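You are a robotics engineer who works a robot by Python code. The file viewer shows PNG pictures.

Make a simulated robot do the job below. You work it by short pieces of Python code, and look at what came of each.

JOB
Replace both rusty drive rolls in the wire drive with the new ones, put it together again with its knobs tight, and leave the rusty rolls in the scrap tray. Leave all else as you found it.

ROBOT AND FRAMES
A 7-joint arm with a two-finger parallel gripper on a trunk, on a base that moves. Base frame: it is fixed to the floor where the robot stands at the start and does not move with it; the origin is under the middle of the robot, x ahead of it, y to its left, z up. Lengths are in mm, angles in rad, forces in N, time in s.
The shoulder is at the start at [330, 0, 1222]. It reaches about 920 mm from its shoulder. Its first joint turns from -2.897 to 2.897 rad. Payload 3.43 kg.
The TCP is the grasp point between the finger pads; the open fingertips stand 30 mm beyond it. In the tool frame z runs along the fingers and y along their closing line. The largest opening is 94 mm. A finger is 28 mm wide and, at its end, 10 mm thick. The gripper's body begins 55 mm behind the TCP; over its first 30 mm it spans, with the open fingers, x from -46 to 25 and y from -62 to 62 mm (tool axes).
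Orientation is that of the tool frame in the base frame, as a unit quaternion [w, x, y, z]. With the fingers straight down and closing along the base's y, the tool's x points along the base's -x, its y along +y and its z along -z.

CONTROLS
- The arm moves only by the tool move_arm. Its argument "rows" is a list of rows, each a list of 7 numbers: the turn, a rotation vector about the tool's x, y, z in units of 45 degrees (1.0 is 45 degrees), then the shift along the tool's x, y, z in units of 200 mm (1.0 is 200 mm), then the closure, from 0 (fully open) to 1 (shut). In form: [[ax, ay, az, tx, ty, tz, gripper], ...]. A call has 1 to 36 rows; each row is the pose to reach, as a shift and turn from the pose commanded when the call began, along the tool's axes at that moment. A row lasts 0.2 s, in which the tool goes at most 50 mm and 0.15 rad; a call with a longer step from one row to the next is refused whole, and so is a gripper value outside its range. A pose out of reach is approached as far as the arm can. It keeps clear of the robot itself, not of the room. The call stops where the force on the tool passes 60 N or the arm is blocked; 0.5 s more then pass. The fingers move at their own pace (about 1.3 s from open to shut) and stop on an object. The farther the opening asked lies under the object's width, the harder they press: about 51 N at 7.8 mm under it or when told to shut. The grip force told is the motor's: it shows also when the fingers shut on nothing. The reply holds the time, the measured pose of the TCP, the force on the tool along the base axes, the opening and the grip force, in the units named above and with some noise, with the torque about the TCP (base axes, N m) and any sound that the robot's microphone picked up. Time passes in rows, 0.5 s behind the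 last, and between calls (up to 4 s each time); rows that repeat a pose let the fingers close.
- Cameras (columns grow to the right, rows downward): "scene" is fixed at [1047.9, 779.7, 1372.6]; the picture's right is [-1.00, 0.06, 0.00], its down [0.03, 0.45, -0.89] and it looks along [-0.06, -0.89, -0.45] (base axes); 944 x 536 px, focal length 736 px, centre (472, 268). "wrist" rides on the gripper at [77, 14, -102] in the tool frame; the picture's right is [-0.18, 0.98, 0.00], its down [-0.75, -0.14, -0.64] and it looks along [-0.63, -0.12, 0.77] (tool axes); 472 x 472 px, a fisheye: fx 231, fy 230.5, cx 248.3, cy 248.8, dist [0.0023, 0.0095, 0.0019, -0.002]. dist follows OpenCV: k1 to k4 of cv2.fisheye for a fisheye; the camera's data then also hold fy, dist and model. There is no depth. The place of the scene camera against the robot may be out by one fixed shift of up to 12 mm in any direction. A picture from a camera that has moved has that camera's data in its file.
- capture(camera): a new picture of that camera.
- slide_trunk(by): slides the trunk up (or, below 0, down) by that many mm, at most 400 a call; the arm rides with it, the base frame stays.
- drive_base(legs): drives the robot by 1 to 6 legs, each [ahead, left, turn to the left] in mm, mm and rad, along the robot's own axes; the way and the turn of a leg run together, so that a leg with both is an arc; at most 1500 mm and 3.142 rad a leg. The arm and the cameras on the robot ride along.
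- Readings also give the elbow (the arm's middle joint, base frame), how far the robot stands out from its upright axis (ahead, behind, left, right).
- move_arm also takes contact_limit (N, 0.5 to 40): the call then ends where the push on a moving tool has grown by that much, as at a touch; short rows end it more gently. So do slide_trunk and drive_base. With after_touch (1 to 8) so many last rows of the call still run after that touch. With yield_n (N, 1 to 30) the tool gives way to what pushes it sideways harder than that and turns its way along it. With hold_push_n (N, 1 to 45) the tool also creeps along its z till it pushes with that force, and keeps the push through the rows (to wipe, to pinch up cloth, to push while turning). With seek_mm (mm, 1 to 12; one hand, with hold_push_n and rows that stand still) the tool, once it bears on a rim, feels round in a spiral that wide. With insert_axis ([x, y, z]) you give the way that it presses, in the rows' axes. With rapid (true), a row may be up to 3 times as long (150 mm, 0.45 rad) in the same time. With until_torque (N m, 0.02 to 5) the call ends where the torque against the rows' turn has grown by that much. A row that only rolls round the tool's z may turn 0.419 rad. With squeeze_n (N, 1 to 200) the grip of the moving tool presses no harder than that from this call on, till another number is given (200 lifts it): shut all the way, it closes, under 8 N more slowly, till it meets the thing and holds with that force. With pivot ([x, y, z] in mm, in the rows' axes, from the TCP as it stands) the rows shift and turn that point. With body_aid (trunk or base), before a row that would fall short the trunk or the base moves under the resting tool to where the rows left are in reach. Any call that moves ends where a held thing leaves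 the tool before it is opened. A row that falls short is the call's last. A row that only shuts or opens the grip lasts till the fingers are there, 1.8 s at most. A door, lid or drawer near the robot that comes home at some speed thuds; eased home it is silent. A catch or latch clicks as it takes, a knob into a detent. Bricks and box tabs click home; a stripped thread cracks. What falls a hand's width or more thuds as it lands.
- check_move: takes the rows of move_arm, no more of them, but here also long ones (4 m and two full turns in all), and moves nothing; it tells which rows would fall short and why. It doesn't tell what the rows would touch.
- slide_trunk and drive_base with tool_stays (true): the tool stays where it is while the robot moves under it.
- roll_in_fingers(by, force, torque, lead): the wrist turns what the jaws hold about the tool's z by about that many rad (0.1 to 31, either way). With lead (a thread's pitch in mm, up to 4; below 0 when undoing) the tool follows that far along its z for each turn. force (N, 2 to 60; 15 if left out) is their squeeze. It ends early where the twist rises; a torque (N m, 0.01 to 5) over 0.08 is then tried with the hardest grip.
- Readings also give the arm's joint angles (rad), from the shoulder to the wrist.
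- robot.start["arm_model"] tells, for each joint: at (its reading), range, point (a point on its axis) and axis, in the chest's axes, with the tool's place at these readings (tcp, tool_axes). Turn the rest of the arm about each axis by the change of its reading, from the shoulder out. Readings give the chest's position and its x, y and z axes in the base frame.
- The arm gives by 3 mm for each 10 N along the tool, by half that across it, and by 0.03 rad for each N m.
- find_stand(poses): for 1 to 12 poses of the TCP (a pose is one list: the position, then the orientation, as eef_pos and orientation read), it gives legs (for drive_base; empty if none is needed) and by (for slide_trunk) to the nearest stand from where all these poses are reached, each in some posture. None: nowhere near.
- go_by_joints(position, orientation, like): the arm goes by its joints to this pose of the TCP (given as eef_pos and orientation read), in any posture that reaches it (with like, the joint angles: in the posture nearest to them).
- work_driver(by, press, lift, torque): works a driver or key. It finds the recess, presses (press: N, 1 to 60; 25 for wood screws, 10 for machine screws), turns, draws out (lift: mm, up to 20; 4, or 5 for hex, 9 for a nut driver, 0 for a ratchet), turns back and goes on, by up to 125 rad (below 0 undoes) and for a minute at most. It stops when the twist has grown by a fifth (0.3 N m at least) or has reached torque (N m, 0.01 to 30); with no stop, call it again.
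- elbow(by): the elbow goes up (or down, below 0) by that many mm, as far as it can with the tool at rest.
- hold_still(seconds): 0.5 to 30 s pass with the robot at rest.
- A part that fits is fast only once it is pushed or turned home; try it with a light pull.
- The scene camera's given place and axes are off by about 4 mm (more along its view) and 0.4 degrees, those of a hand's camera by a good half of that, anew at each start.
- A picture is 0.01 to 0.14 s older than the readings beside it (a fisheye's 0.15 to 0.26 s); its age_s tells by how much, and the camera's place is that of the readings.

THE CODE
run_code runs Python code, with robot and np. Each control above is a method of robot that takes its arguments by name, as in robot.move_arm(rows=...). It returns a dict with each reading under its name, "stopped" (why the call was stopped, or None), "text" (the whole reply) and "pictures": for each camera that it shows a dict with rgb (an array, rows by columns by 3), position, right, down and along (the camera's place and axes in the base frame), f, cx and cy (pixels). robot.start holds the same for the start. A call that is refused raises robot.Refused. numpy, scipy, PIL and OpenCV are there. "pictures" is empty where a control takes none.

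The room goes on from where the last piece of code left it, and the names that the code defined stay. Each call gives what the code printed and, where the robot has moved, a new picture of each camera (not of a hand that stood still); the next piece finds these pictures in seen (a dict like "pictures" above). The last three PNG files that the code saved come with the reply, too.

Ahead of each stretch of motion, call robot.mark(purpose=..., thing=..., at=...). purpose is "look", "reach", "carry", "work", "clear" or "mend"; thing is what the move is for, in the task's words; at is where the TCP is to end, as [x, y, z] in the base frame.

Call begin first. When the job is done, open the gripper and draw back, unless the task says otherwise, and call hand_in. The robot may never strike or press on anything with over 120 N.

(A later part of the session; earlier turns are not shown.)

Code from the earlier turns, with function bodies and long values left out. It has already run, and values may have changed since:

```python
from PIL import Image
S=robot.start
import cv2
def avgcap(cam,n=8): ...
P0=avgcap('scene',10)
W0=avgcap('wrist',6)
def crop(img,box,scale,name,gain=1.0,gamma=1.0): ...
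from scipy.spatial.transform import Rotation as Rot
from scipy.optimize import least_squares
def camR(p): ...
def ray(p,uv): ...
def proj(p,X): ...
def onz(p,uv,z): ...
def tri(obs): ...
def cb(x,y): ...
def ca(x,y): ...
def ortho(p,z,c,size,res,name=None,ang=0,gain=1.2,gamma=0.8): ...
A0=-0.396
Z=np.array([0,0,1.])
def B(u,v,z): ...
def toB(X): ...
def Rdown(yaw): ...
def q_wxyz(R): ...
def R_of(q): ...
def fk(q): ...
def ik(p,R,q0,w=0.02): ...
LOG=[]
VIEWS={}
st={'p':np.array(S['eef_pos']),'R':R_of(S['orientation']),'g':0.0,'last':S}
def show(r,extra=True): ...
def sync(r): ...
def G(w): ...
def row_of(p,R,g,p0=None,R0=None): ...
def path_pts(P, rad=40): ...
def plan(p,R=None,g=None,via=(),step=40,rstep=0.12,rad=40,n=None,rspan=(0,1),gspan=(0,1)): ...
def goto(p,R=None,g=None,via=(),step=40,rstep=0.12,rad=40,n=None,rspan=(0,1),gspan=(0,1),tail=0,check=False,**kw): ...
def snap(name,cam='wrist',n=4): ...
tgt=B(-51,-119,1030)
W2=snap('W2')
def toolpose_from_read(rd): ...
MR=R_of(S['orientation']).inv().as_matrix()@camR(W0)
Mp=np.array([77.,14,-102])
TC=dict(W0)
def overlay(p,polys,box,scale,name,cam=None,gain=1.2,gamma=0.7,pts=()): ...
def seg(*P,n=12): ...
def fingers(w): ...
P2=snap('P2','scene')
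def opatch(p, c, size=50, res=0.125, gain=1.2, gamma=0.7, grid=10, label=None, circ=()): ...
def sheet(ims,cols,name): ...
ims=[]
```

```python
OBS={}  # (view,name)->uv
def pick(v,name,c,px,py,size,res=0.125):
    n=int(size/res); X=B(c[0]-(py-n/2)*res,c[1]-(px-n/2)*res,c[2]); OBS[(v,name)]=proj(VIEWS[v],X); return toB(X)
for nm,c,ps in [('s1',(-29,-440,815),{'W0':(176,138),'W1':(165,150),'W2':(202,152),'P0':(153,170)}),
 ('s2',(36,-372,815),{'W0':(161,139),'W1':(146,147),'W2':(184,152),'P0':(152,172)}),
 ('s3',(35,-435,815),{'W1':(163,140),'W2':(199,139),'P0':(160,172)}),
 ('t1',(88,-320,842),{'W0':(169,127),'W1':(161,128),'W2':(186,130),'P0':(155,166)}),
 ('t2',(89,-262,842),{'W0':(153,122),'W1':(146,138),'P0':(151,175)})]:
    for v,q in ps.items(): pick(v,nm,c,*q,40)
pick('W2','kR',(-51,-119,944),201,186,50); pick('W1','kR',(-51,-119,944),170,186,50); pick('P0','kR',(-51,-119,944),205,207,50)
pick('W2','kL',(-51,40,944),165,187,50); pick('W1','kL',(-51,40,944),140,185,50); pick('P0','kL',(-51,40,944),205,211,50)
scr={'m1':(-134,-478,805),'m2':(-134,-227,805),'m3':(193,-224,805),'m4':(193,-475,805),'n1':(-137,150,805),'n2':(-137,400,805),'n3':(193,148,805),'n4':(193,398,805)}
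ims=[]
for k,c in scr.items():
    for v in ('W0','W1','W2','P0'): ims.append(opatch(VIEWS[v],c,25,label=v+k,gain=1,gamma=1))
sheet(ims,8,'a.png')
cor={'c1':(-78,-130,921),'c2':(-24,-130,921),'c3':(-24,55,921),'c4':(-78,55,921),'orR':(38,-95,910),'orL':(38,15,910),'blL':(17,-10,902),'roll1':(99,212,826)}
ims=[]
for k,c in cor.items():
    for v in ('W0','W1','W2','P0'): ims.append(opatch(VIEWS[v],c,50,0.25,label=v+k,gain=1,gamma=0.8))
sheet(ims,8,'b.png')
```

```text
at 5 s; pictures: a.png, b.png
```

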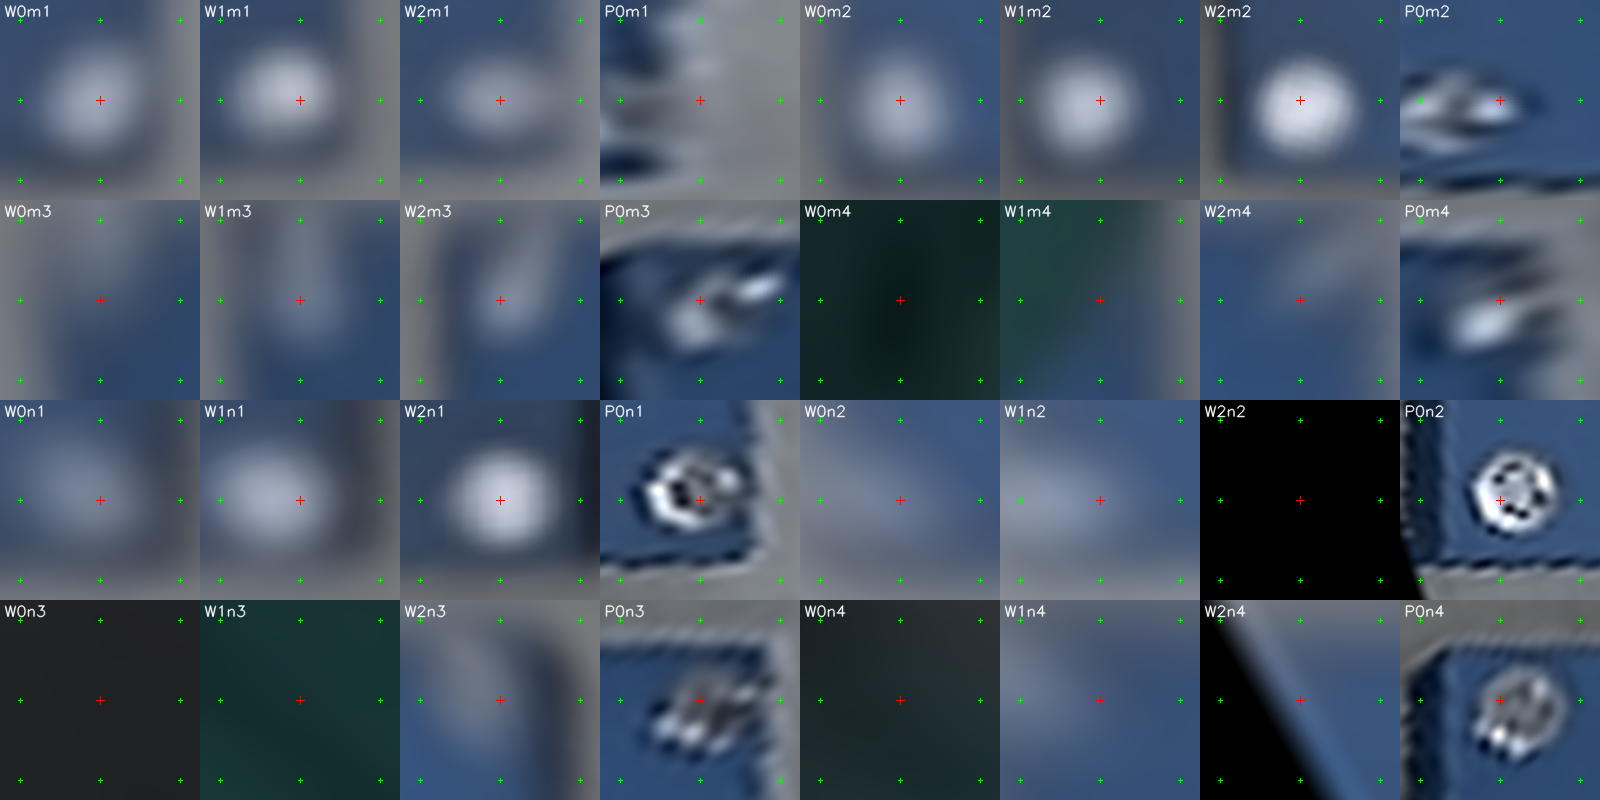

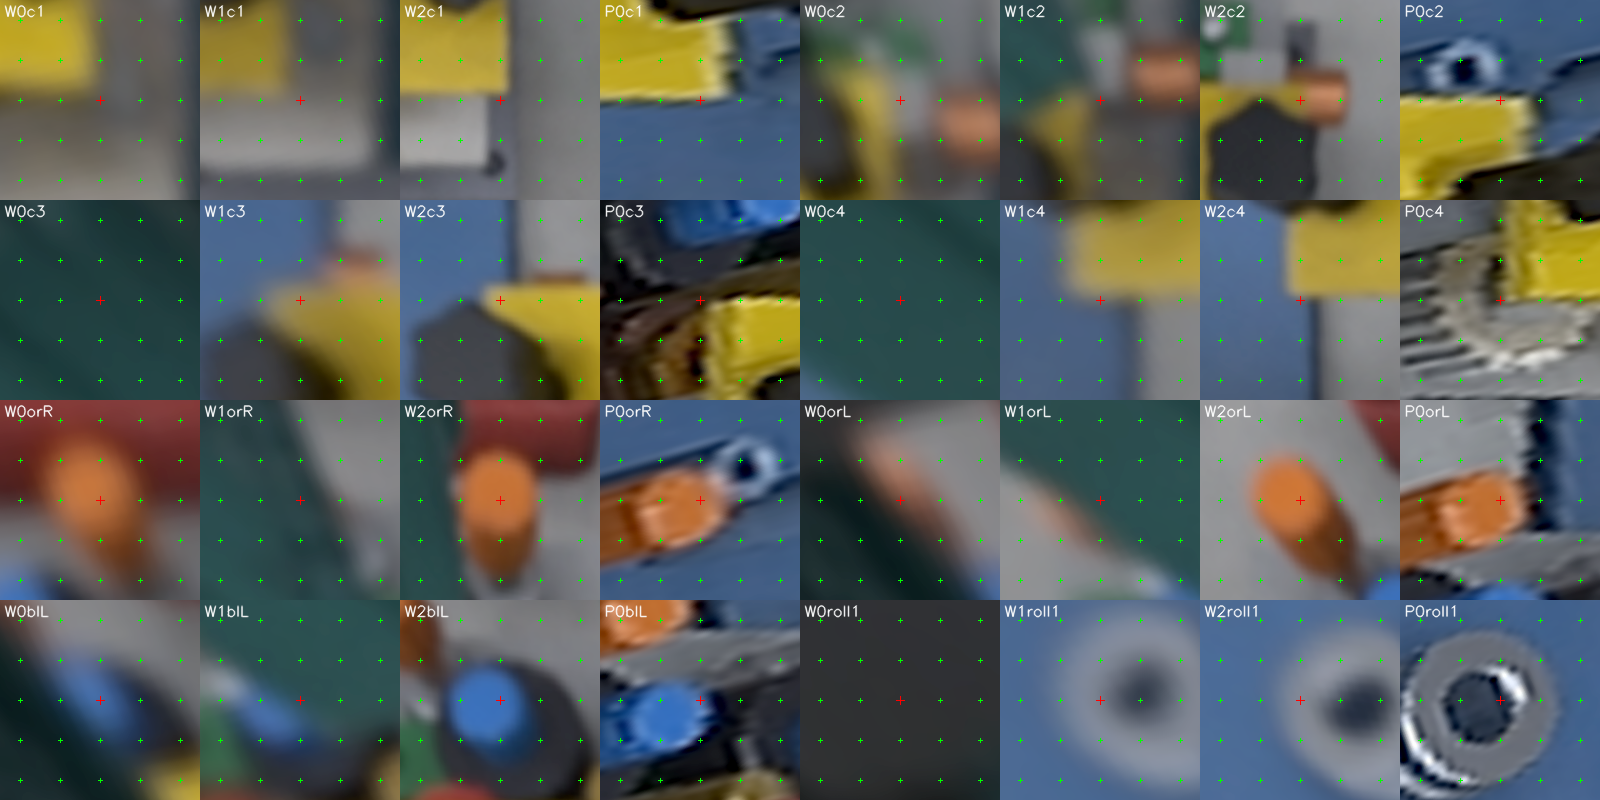

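```python
for nm,ps in {'m1':{'W0':(92,101),'W1':(87,94),'W2':(97,97)},'m2':{'W0':(103,107),'W1':(86,106),'W2':(105,107),'P0':(60,108)},'m3':{'P0':(118,105)},'n1':{'W1':(70,98),'W2':(103,100),'P0':(92,91)},'n2':{'P0':(115,92)}}.items():
    for v,q in ps.items(): pick(v,nm,scr[nm],*q,25)
for nm,ps in {'c1':{'W0':(92,91),'W1':(87,93),'W2':(108,93),'P0':(124,97)},'c3':{'W1':(64,285),'W2':(84,286),'P0':(120,300)},'c4':{'W1':(66,294),'W2':(85,294),'P0':(122,297)},
 'orR':{'W0':(86,83),'W2':(100,92),'P0':(84,106)},'orL':{'W2':(87,94),'P0':(80,108)},'blL':{'W2':(84,105),'P0':(72,117)},'roll1':{'W1':(141,91),'W2':(156,104),'P0':(84,105)}}.items():
    for v,q in ps.items(): pick(v,nm,cor[nm],q[0],q[1]%200,50,0.25)
FIX={} # (view, toolpoint tuple) -> uv
FIXP=[([14,47,30],(100+1086/5,160+120/5)),([14,-47,30],(100+373/5,160+244/5)),([-14,-47,30],(100+433/5,160+397/5))]
RAW={}
def camfix(p,dr,dt):
    q=dict(p); R=camR(p); R2=R@Rot.from_rotvec(dr).as_matrix()
    q['position']=np.array(p['position'])+R@dt; q['right'],q['down'],q['along']=R2.T; return q
CAL={'h':np.zeros(6),'s':np.zeros(6),'v':{}}
PTS={}; EXTRA=[]
def cam(v):
    p=VIEWS[v]
    if p.get('model')=='fisheye':
        e=CAL['h']+CAL['v'].get(v,0)
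    else: e=CAL['s']
    return camfix(p,e[:3]/1000,e[3:])
def bundle(verbose=True,fixw=1.0):
    from collections import Counter
    cnt=Counter(n for v,n in OBS); names=[n for n in cnt if cnt[n]>=2]
    keys=[k for k in OBS if k[1] in names]
    wv=sorted({v for v,n in keys if VIEWS[v].get('model')=='fisheye'})
    X0=np.array([PTS[n] if n in PTS else tri([(cam(v),OBS[(v,m)]) for v,m in keys if m==n])[0] for n in names])
    byv={}
    for v,n in keys: byv.setdefault(v,[]).append(n)
    def unpack(x):
        CAL['h']=x[:6];CAL['s']=x[6:12];CAL['v']={v:x[12+6*i:18+6*i] for i,v in enumerate(wv)}
        return dict(zip(names,x[12+6*len(wv):].reshape(-1,3)))
    def f(x):
        P=unpack(x); res=[]
        for v,ns in byv.items():
            res.append(((proj(cam(v),np.array([P[n] for n in ns]))-np.array([OBS[(v,n)] for n in ns]))/(0.35 if v in wv else 0.6)).ravel())
        res.append(x[:6]/[4,4,4,2,2,2]); res.append(x[6:12]/[7,7,7,8,8,10])
        for v in wv: res.append(CAL['v'][v]/[1.0,1.0,1.0,.4,.4,.4])
        tc=camfix(TC,x[:3]/1000,x[3:6])
        for X,uv in FIXP: res.append(fixw*(proj(tc,X)-uv)/1.2)
        for fn in EXTRA: res.append(np.atleast_1d(fn(P)))
        return np.concatenate(res)
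    x0=np.r_[CAL['h'],CAL['s'],np.concatenate([CAL['v'].get(v,np.zeros(6)) for v in wv]),X0.ravel()]
    s=least_squares(f,x0,loss='soft_l1',f_scale=2); P=unpack(s.x); PTS.update({k:v.copy() for k,v in P.items()})
    cov=np.linalg.pinv(s.jac.T@s.jac); sd=np.sqrt(np.diag(cov))
    print('hand',CAL['h'],sd[:6],'\nscene',CAL['s'],'cost',round(s.cost,1),len(s.fun)-len(s.x))
    if verbose:
        for i,n in enumerate(names):
            if verbose is True or n in verbose:
                print(n,toB(P[n]),sd[12+6*len(wv)+3*i:][:3].round(1),{v:np.round(proj(cam(v),P[n])-OBS[(v,n)],1).tolist() for v,m in keys if m==n})
        if verbose is True: print({v:CAL['v'][v].round(1).tolist() for v in wv})
bundle()
```

```text
hand [ 0.94 -2.99 -1.25  1.9  -1.13  0.35] [2.23 2.03 2.7  0.62 0.62 1.24] 
scene [  1.1    0.58  -5.47  -2.83   1.47 -14.01] cost 13.2 63
s1 [ -29.8  -440.99  817.53] [1.2 1.4 2. ] {'W0': [0.1, -0.1], 'W1': [-0.1, 0.0], 'W2': [0.1, 0.1], 'P0': [0.1, -0.1]}
s2 [  34.99 -371.44  817.16] [1.2 1.3 2. ] {'W0': [0.2, -0.1], 'W1': [-0.2, -0.1], 'W2': [0.1, 0.1], 'P0': [0.3, -0.0]}
s3 [  34.95 -435.68  817.5 ] [1.3 1.6 2.2] {'W1': [0.0, 0.0], 'W2': [-0.0, -0.1], 'P0': [-0.2, -0.1]}
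t1 [  89.63 -321.05  842.86] [1.2 1.3 1.9] {'W0': [0.0, 0.1], 'W1': [0.0, -0.0], 'W2': [-0.1, -0.0], 'P0': [-0.2, 0.1]}
t2 [  89.33 -261.5   843.53] [1.3 1.2 2. ] {'W0': [0.0, -0.3], 'W1': [-0.0, 0.1], 'P0': [-0.2, -0.3]}
kR [ -51.44 -117.37  946.6 ] [0.9 0.8 1.6] {'W2': [-0.1, -0.0], 'W1': [0.2, 0.1], 'P0': [-0.1, 0.2]}
kL [-51.64  42.77 946.58] [1.2 1.2 1.7] {'W2': [-0.1, -0.1], 'W1': [0.1, -0.0], 'P0': [-0.5, -0.2]}
m1 [-134.79 -477.49  803.84] [1.3 1.4 2.1] {'W0': [-0.1, 0.1], 'W1': [0.1, -0.1], 'W2': [0.0, -0.0]}
m2 [-135.81 -226.58  804.12] [1.  1.1 1.8] {'W0': [0.3, 0.1], 'W1': [-0.1, 0.0], 'W2': [-0.1, 0.0], 'P0': [0.1, 0.3]}
n1 [-137.44  151.22  803.35] [1.4 1.8 2.2] {'W1': [-0.1, -0.0], 'W2': [0.0, 0.1], 'P0': [0.3, 0.0]}
c1 [ -78.35 -129.81  925.08] [0.9 0.8 1.6] {'W0': [-0.2, 0.7], 'W1': [-0.1, 0.1], 'W2': [-0.0, -0.2], 'P0': [0.3, 0.4]}
c3 [-23.8   56.62 924.87] [1.3 1.2 1.8] {'W1': [-0.2, -0.3], 'W2': [0.1, -0.1], 'P0': [-0.5, -0.3]}
c4 [-78.38  56.38 924.95] [1.2 1.3 1.8] {'W1': [-0.3, 0.0], 'W2': [0.1, -0.0], 'P0': [0.1, 0.0]}
orR [ 38.54 -93.42 910.2 ] [1.2 0.9 1.8] {'W0': [-0.2, -0.4], 'W2': [0.2, 0.1], 'P0': [0.1, -0.1]}
orL [ 38.11  19.15 909.65] [1.5 1.1 1.8] {'W2': [-0.0, -0.0], 'P0': [-0.1, -0.0]}
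blL [ 14.68  -4.83 901.4 ] [1.3 1.  1.8] {'W2': [-0.0, -0.0], 'P0': [-0.0, -0.0]}
roll1 [104.2  207.69 815.6 ] [2.1 1.8 2.3] {'W1': [0.1, -0.0], 'W2': [-0.1, 0.2], 'P0': [0.2, 0.2]}
{'W0': [-0.1, 0.2, 0.3, 0.0, 0.1, 0.1], 'W1': [0.3, -1.1, -0.6, -0.3, -0.1, 0.1], 'W2': [-0.1, 0.5, 0.2, 0.1, -0.0, -0.2]}
at 5 s; pictures: none, as the robot has not moved
```

```python
az=np.arctan2(0.1840,0.9829); el=np.arcsin(0.6412)
_r=np.array([-np.sin(az),np.cos(az),0]); _a=np.array([-np.cos(az)*np.sin(el),-np.sin(az)*np.sin(el),np.cos(el)]); _d=np.cross(_a,_r)
MR=np.array([_r,_d,_a]).T; print(np.round(MR.T,4).tolist()); Mp=np.array([77.0,14.0,-101.8])
TC['position']=Mp; TC['right'],TC['down'],TC['along']=MR.T
def tool_of(p):
    R=Rot.from_matrix(camR(p)@MR.T); return np.array(p['position'])-R.apply(Mp),R
def meas():
    return tool_of(robot.capture(camera='wrist')['pictures']['wrist'])
def resync():
    st['p'],st['R']=meas()
def pm(label=''):
    p,R=meas(); print('   cam-based TCP',label,toB(p),np.round((R*Rdown(0).inv()).as_rotvec(),4).tolist()); return toB(p)
for v in('W0','W1','W2'):
    p,R=tool_of(VIEWS[v]); print(v,p,toB(p),np.round((R*Rdown(0).inv()).as_rotvec(),4).tolist())
resync()
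tgt=B(-51.4,-117.4,963)
robot.mark(purpose='reach',thing='right black knob',at=tgt.tolist())
r=goto(tgt,Rdown(0),G(36),step=22,gspan=(0,0.6))
pm()
W3=snap('W3'); crop(W3['rgb'],(170,130,340,300),7,'a.png',1.2,0.7)
P3=snap('P3','scene'); crop(P3['rgb'],(545,160,625,240),10,'b.png',1.2,0.7)
```

```text
[[-0.184, 0.9829, 0.0], [-0.7543, -0.1412, -0.6412], [-0.6303, -0.118, 0.7674]]
W0 [ 549.23 -346.1  1237.26] [-259.56 -288.55 1237.26] [-0.0025, 0.0001, 0.3954]
W1 [ 705.27 -406.07 1238.02] [ -92.45 -283.69 1238.02] [-0.0008, 0.0001, 0.3936]
W2 [ 804.24 -272.59 1030.28] [ -52.63 -122.36 1030.28] [-0.0023, 0.0049, 0.0024]
t=5.9 B=[ -48.93 -115.51  962.7 ] rot=[-0.002, -0.002, 0.002] F=[0.5, -0.4, -0.1] T=[0.03, 0.03, -0.02] w=35.8 gf=0.1 stop=None
    joint angles: [-0.482, 1.47, 1.707, 2.405, 1.744, 1.553, 1.604]
    joints allow a turn about the tool's z of: [1.396, -4.712]
    err [ 2.47  1.89 -0.3 ]
   cam-based TCP  [ -50.9  -116.7   963.52] [-0.0031, -0.0028, -0.0]
at 6 s; pictures: scene, wrist, a.png, b.png
```

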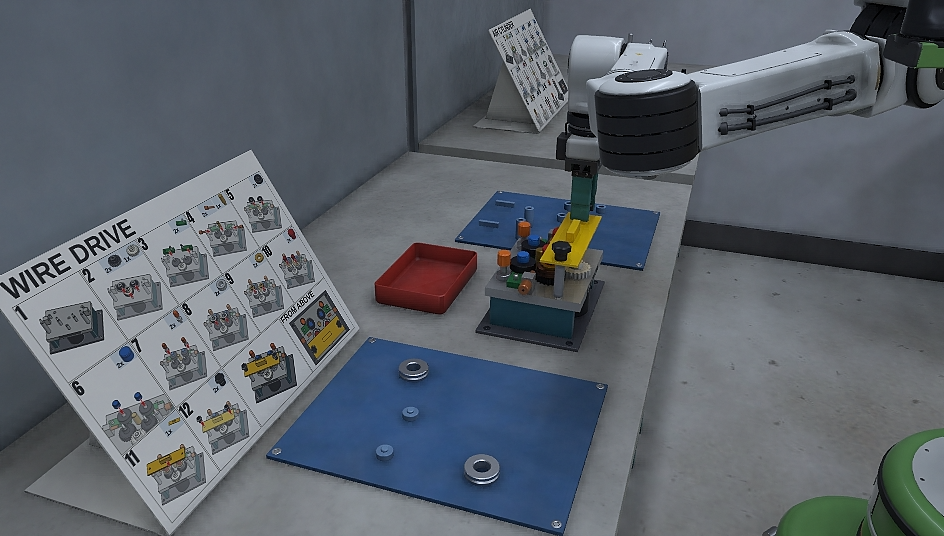

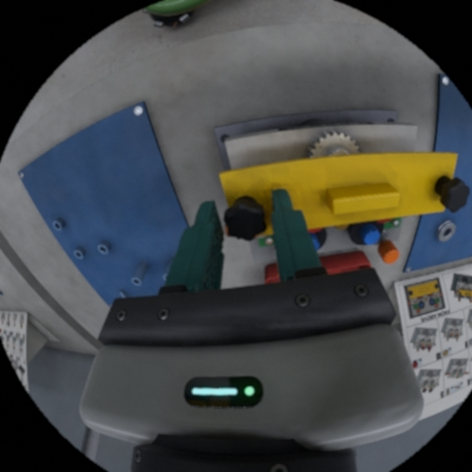

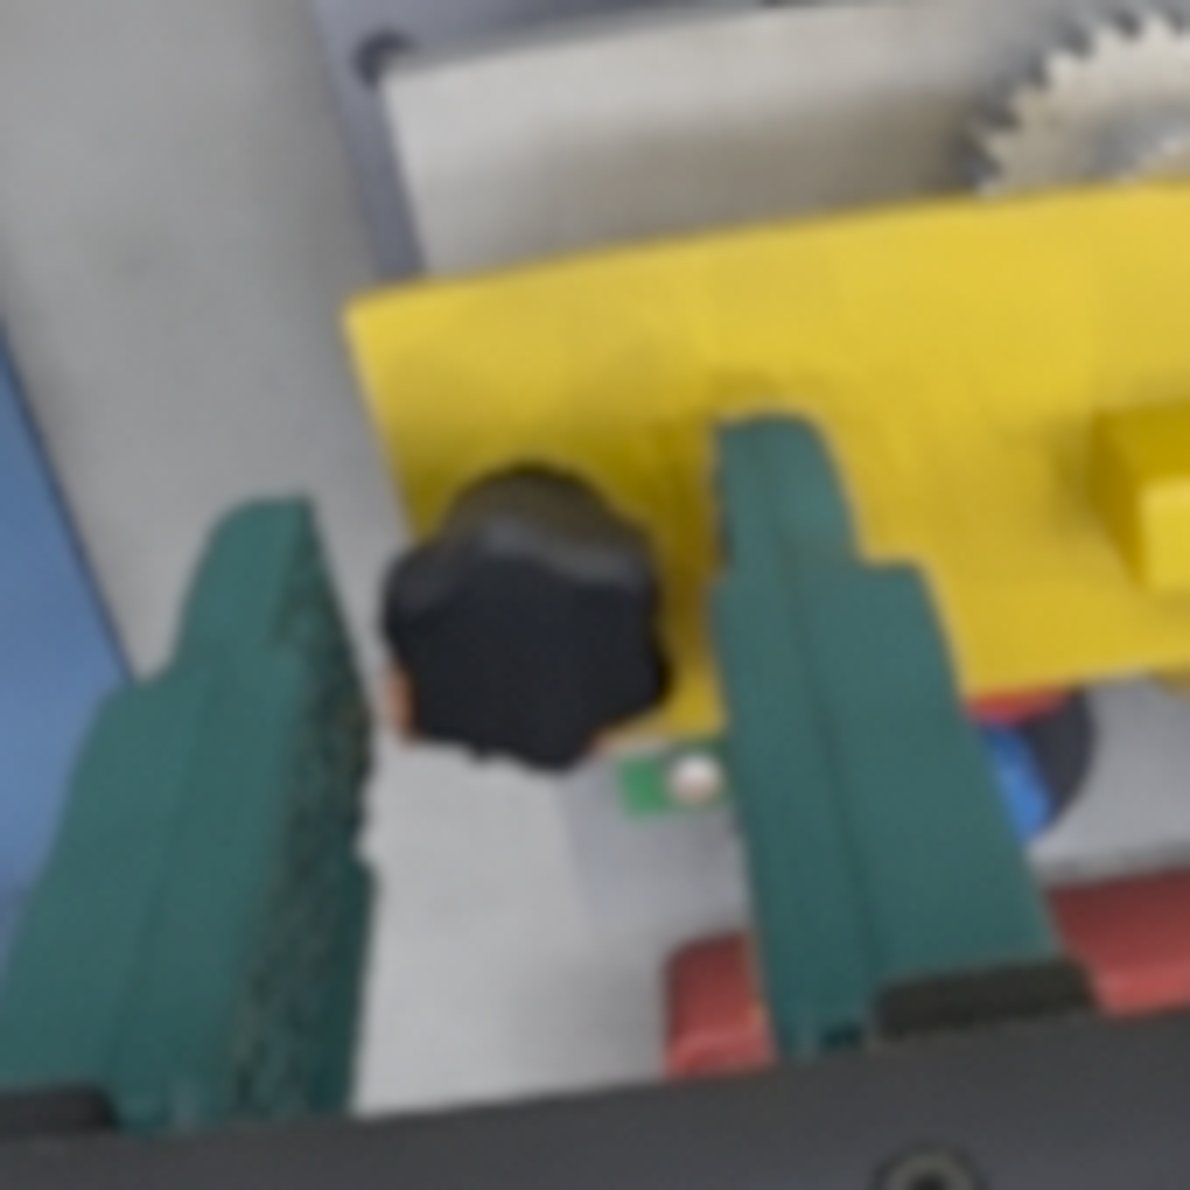

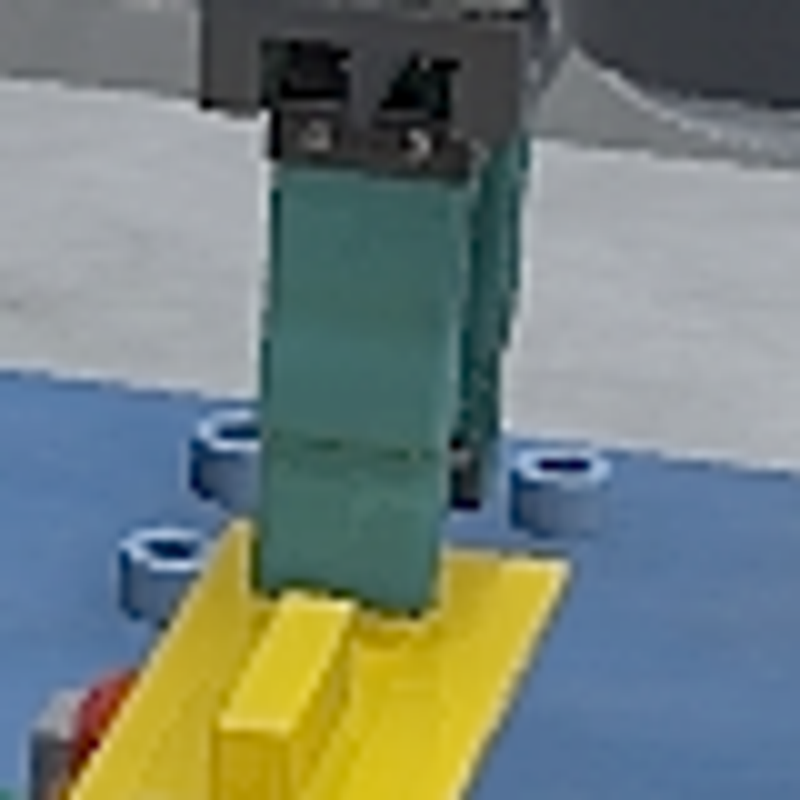

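```python
def patches(views,names,size=30,res=0.125,name='a.png',cols=None,circ=None,gain=1.2,gamma=0.6):
    ims=[]; global PCT; PCT={}
    for v in views:
        for n in names:
            c=toB(PTS[n]); PCT[(v,n)]=(c,size,res,cam(v))
            ims.append(opatch(cam(v),c,size,res,gain,gamma,grid=5,label=v+' '+n,circ=(circ or {}).get(n,())))
    sheet(ims,cols or len(names),name)
def pk(v,n,px,py):
    c,size,res,cm=PCT[(v,n)]; N=int(size/res); px%=N; py%=N
    X=B(c[0]-(py-N/2)*res,c[1]-(px-N/2)*res,c[2]); OBS[(v,n)]=proj(cm,X); return toB(X)
patches(['W2','W3'],['kR','kL','c1','c4','m1','m2','s1','s2','s3','t1','orL','roll1'],size=32,cols=6,circ={'kR':(11.5,13.2),'kL':(11.5,13.2),'orL':(9,)})
tc=camfix(TC,CAL['h'][:3]/1000,CAL['h'][3:])
overlay(W3,fingers(35.8),(170,160,340,300),7,'b.png',cam=tc)
```

```text
at 6 s; pictures: a.png, b.png
```

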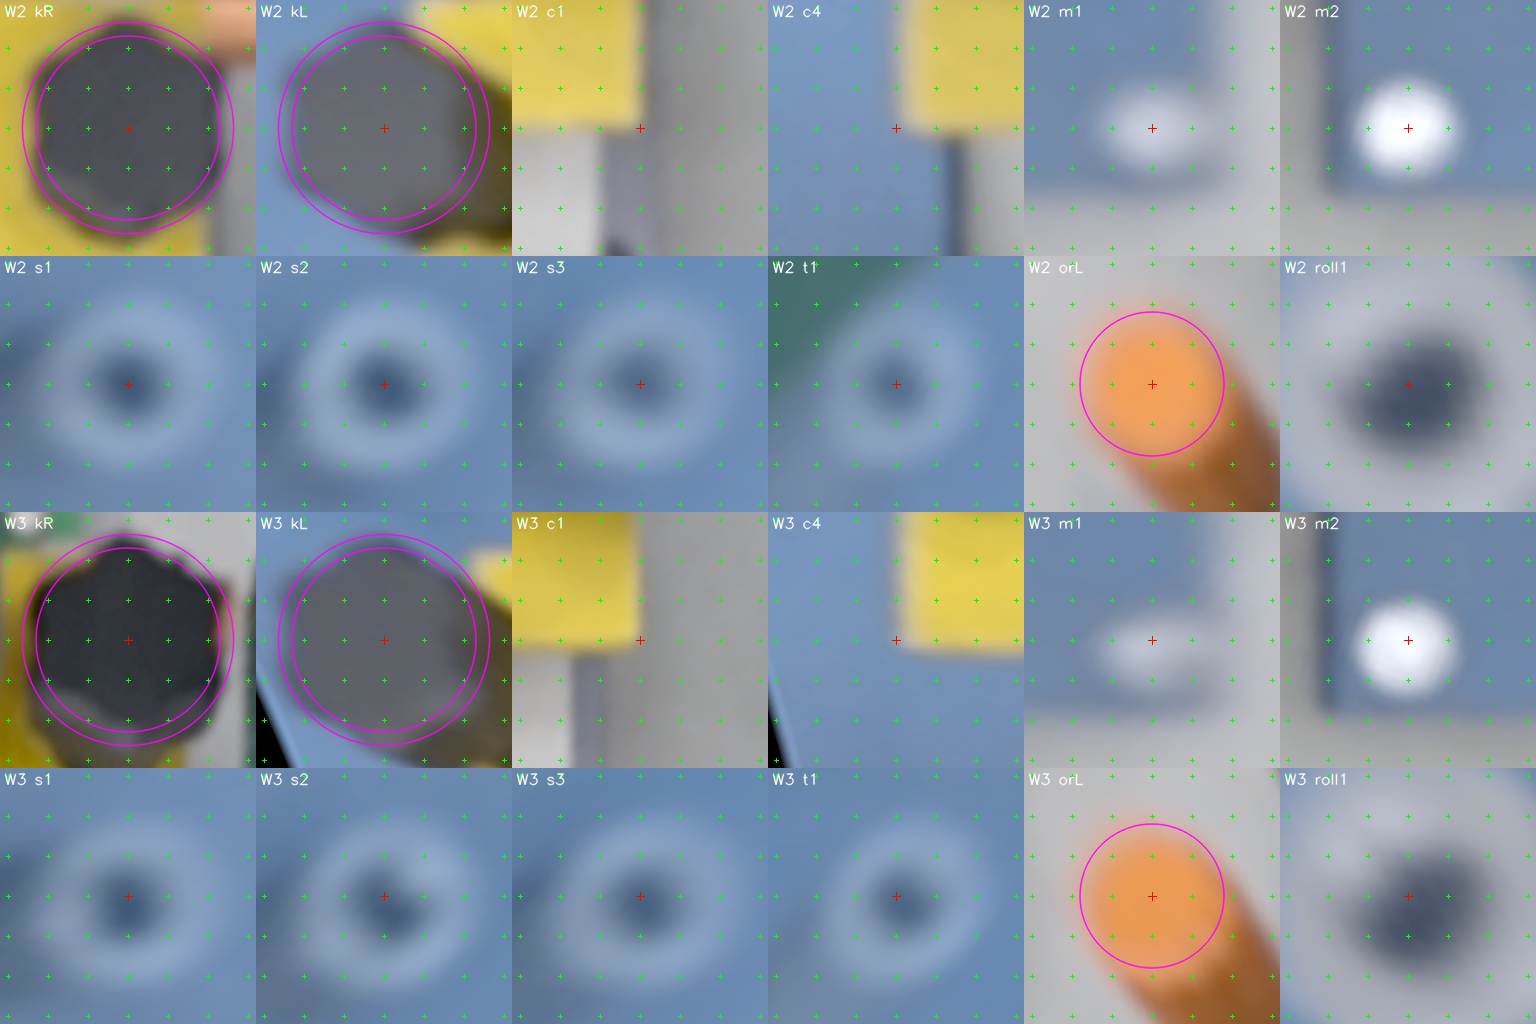

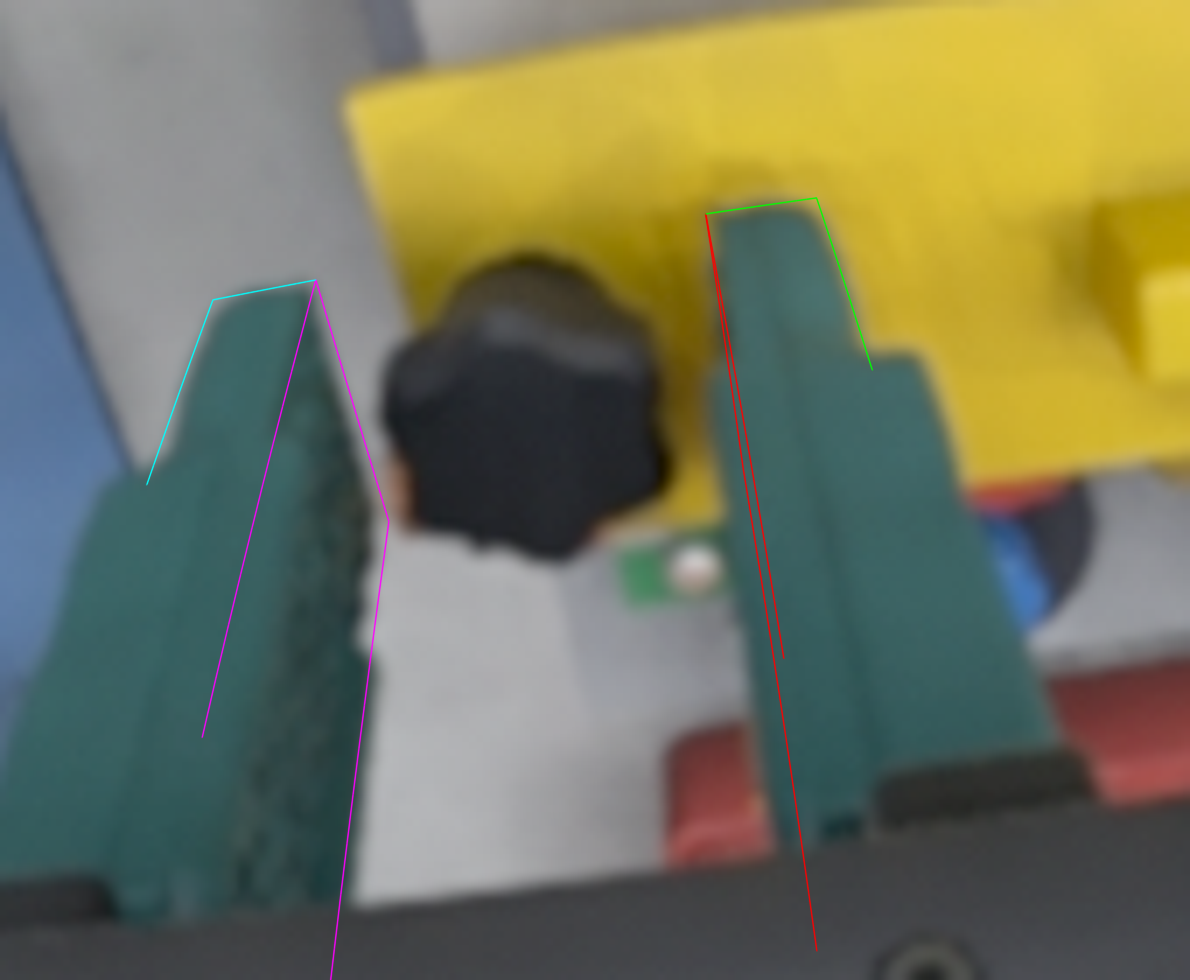

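```python
for n,q in {'kR':(126,131),'kL':(383,130),'c1':(640,136),'c4':(897,136),'m1':(1149,137),'m2':(1405,137),'s1':(128,137),'s3':(641,137),'t1':(900,137),'orL':(1151,138),'roll1':(1420,148)}.items(): pk('W3',n,*q)
def grip(g,n=1,**kw):
    rows=[[0,0,0,0,0,0,g]]*n
    r=robot.move_arm(rows=rows,**kw); st['g']=g; st['last']=r; show(r); return r
robot.mark(purpose='work',thing='right black knob',at=st['p'].tolist())
r=grip(1.0,1,squeeze_n=30); pm()
```

```text
t=7.2 B=[ -48.59 -115.8   962.2 ] rot=[0.004, -0.001, 0.002] F=[-1.7, 0.9, 0.3] T=[-0.07, 0.01, 0.02] w=25.2 gf=26.8 stop=None
    mean force: [-0.4, -0.26, -0.1]
    joint angles: [-0.478, 1.471, 1.709, 2.402, 1.738, 1.555, 1.604]
    joints allow a turn about the tool's z of: [1.396, -4.712]
   cam-based TCP  [ -49.92 -115.53  962.55] [0.0008, -0.0013, 0.0001]
at 7 s; pictures: scene, wrist
```

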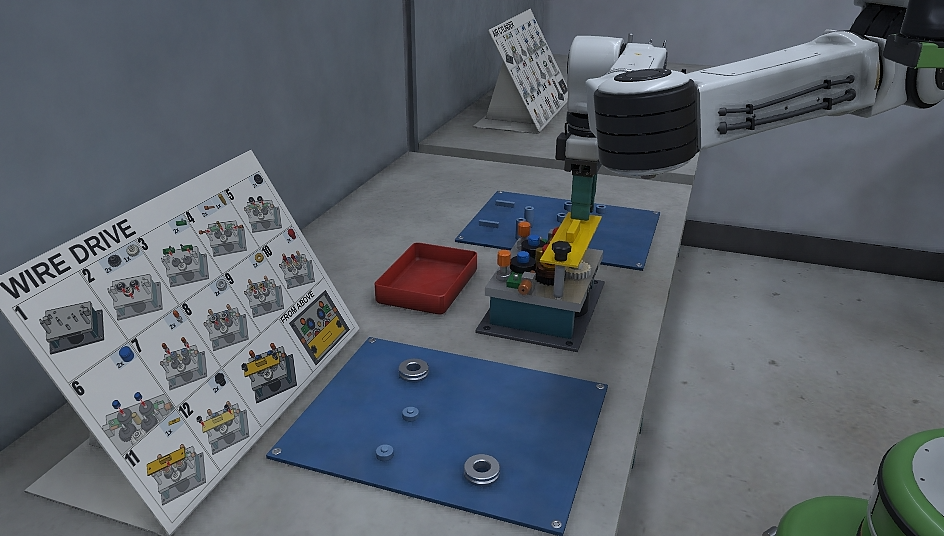

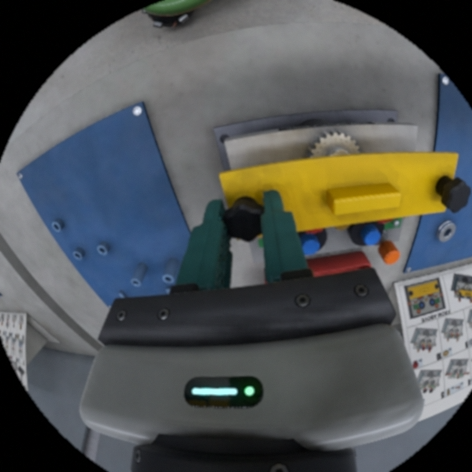

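```python
def roll(**kw):
    r=robot.roll_in_fingers(**kw); st['last']=r; show(r); LOG.append(r); return r
robot.mark(purpose='work',thing='right black knob',at=(st['p']+Z*1.5).tolist())
r=roll(by=-6.28,force=30,torque=1.0,lead=-1.25); pm()
W4=snap('W4'); crop(W4['rgb'],(170,130,340,300),7,'a.png',1.2,0.7)
```

```text
t=31.4 B=[ -50.78 -114.98  961.5 ] rot=[0.005, 0.009, -3.14] F=[0.4, 1.0, 0.9] T=[0.0, 0.02, -0.02] w=39.0 gf=0.0 stop=None
    mean force: [-0.37, 0.05, 0.38]
    joint angles: [-0.482, 1.428, 1.689, 2.409, 1.758, 1.606, -1.539]
    fingers rolled: -6.283
    strokes: 3
   cam-based TCP  [ -53.37 -115.66  962.05] [0.0054, 0.0102, -3.1401]
at 31 s; pictures: scene, wrist, a.png
```

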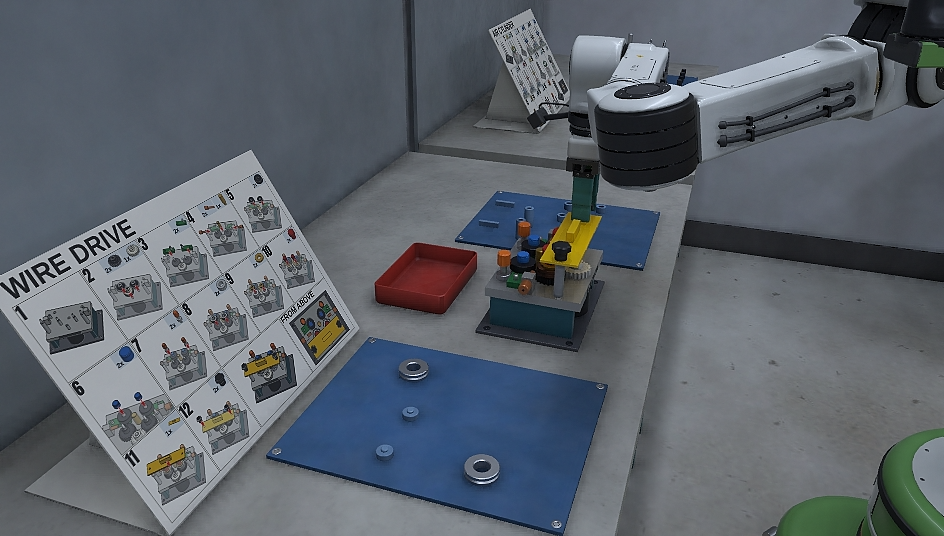

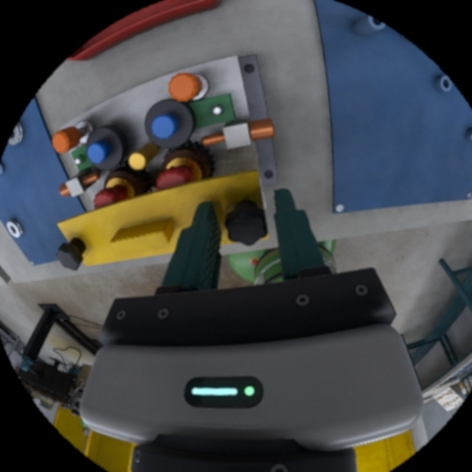

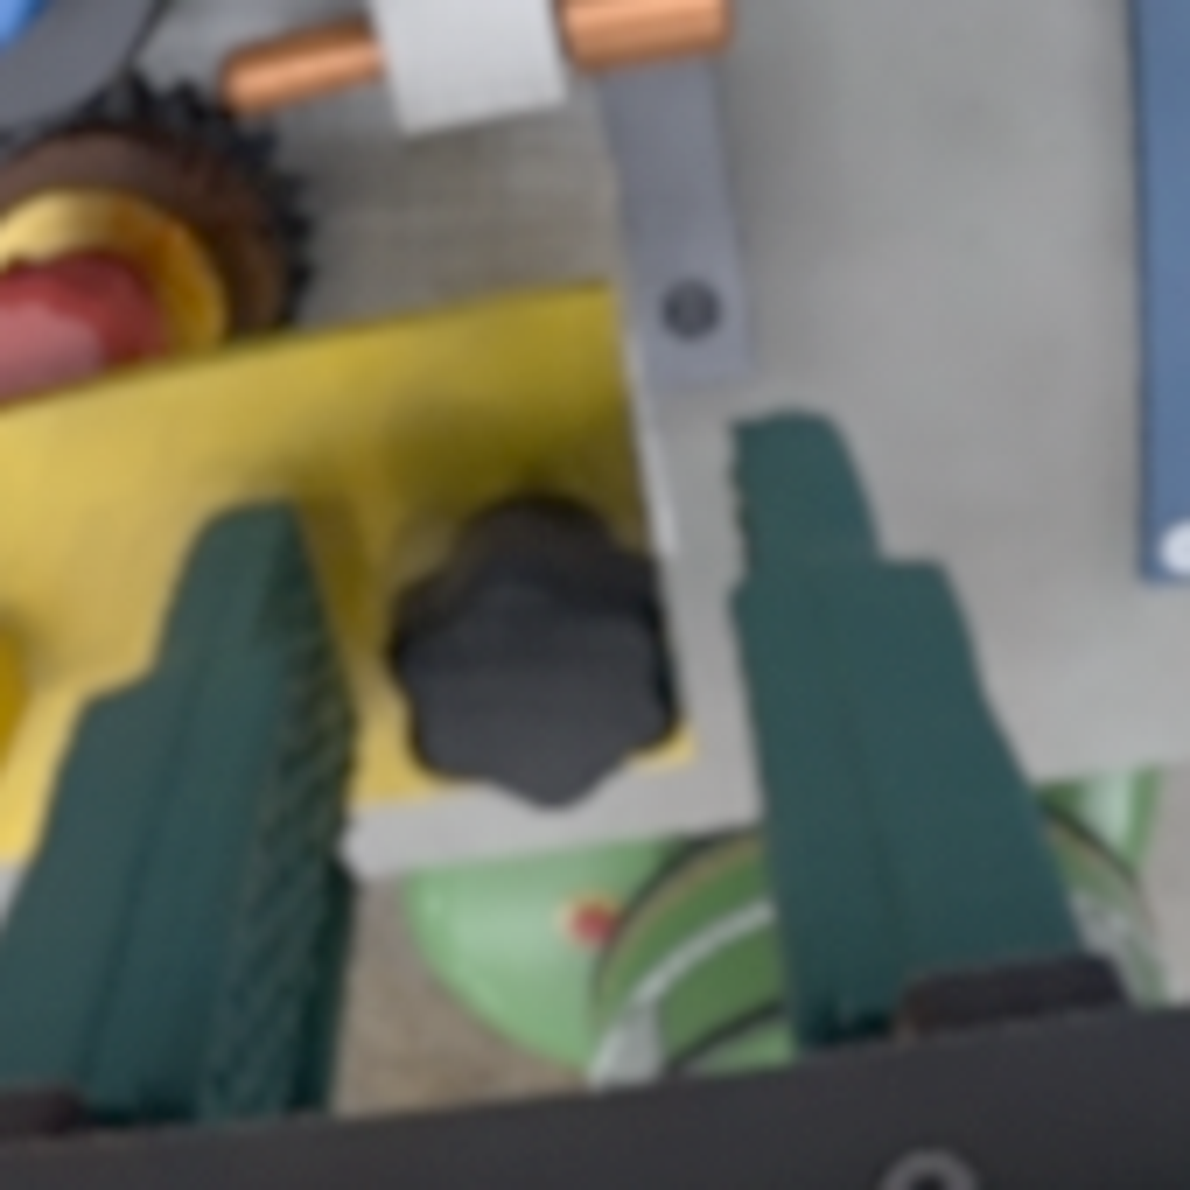

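```python
print(r['text'])
PTS['c2']=B(-23.8,-129.8,925); PTS['blR']=B(14.7,-69.5,901.4)
patches(['W4'],['kR','kL','c1','c2','c3','c4','m2','t1','t2','orL','orR','blL','blR','roll1','s2'],size=32,res=0.1,cols=5,circ={'kR':(11.5,13.2),'kL':(11.5,13.2),'orL':(9,),'orR':(9,),'blL':(8,),'blR':(8,)})
ortho(cam('W4'),890,B(0,-40,0),240,0.2,'b.png',A0)
```

```text
clock: 31.4
eef_pos: [808.8, -266.5, 961.5]
orientation: [-0.003, 0.981, -0.196, 0.001]
ft_force: [0.4, 1.0, 0.9]
mean force: [-0.37, 0.05, 0.38]
torque: [0.0, 0.02, -0.02]
gripper_width: 39.0
finger_force: 0.0
joint angles: [-0.482, 1.428, 1.689, 2.409, 1.758, 1.606, -1.539]
elbow: [829.1, 76.7, 1162.6]
trunk travel left (down, up): [-417.0, 193.0]
robot x, y, heading: [155.5, -59.9, 0.002]
stands out: [744.0, 450.0, 339.0, 335.0]
chest position: [486.7, -61.0, 1222.1]
chest axes: [[1.0, -0.0018, -0.0002], [0.0018, 1.0, 0.0], [0.0002, 0.0, 1.0]]
fingers rolled: -6.283
strokes: 3
at 31 s; pictures: a.png, b.png
```

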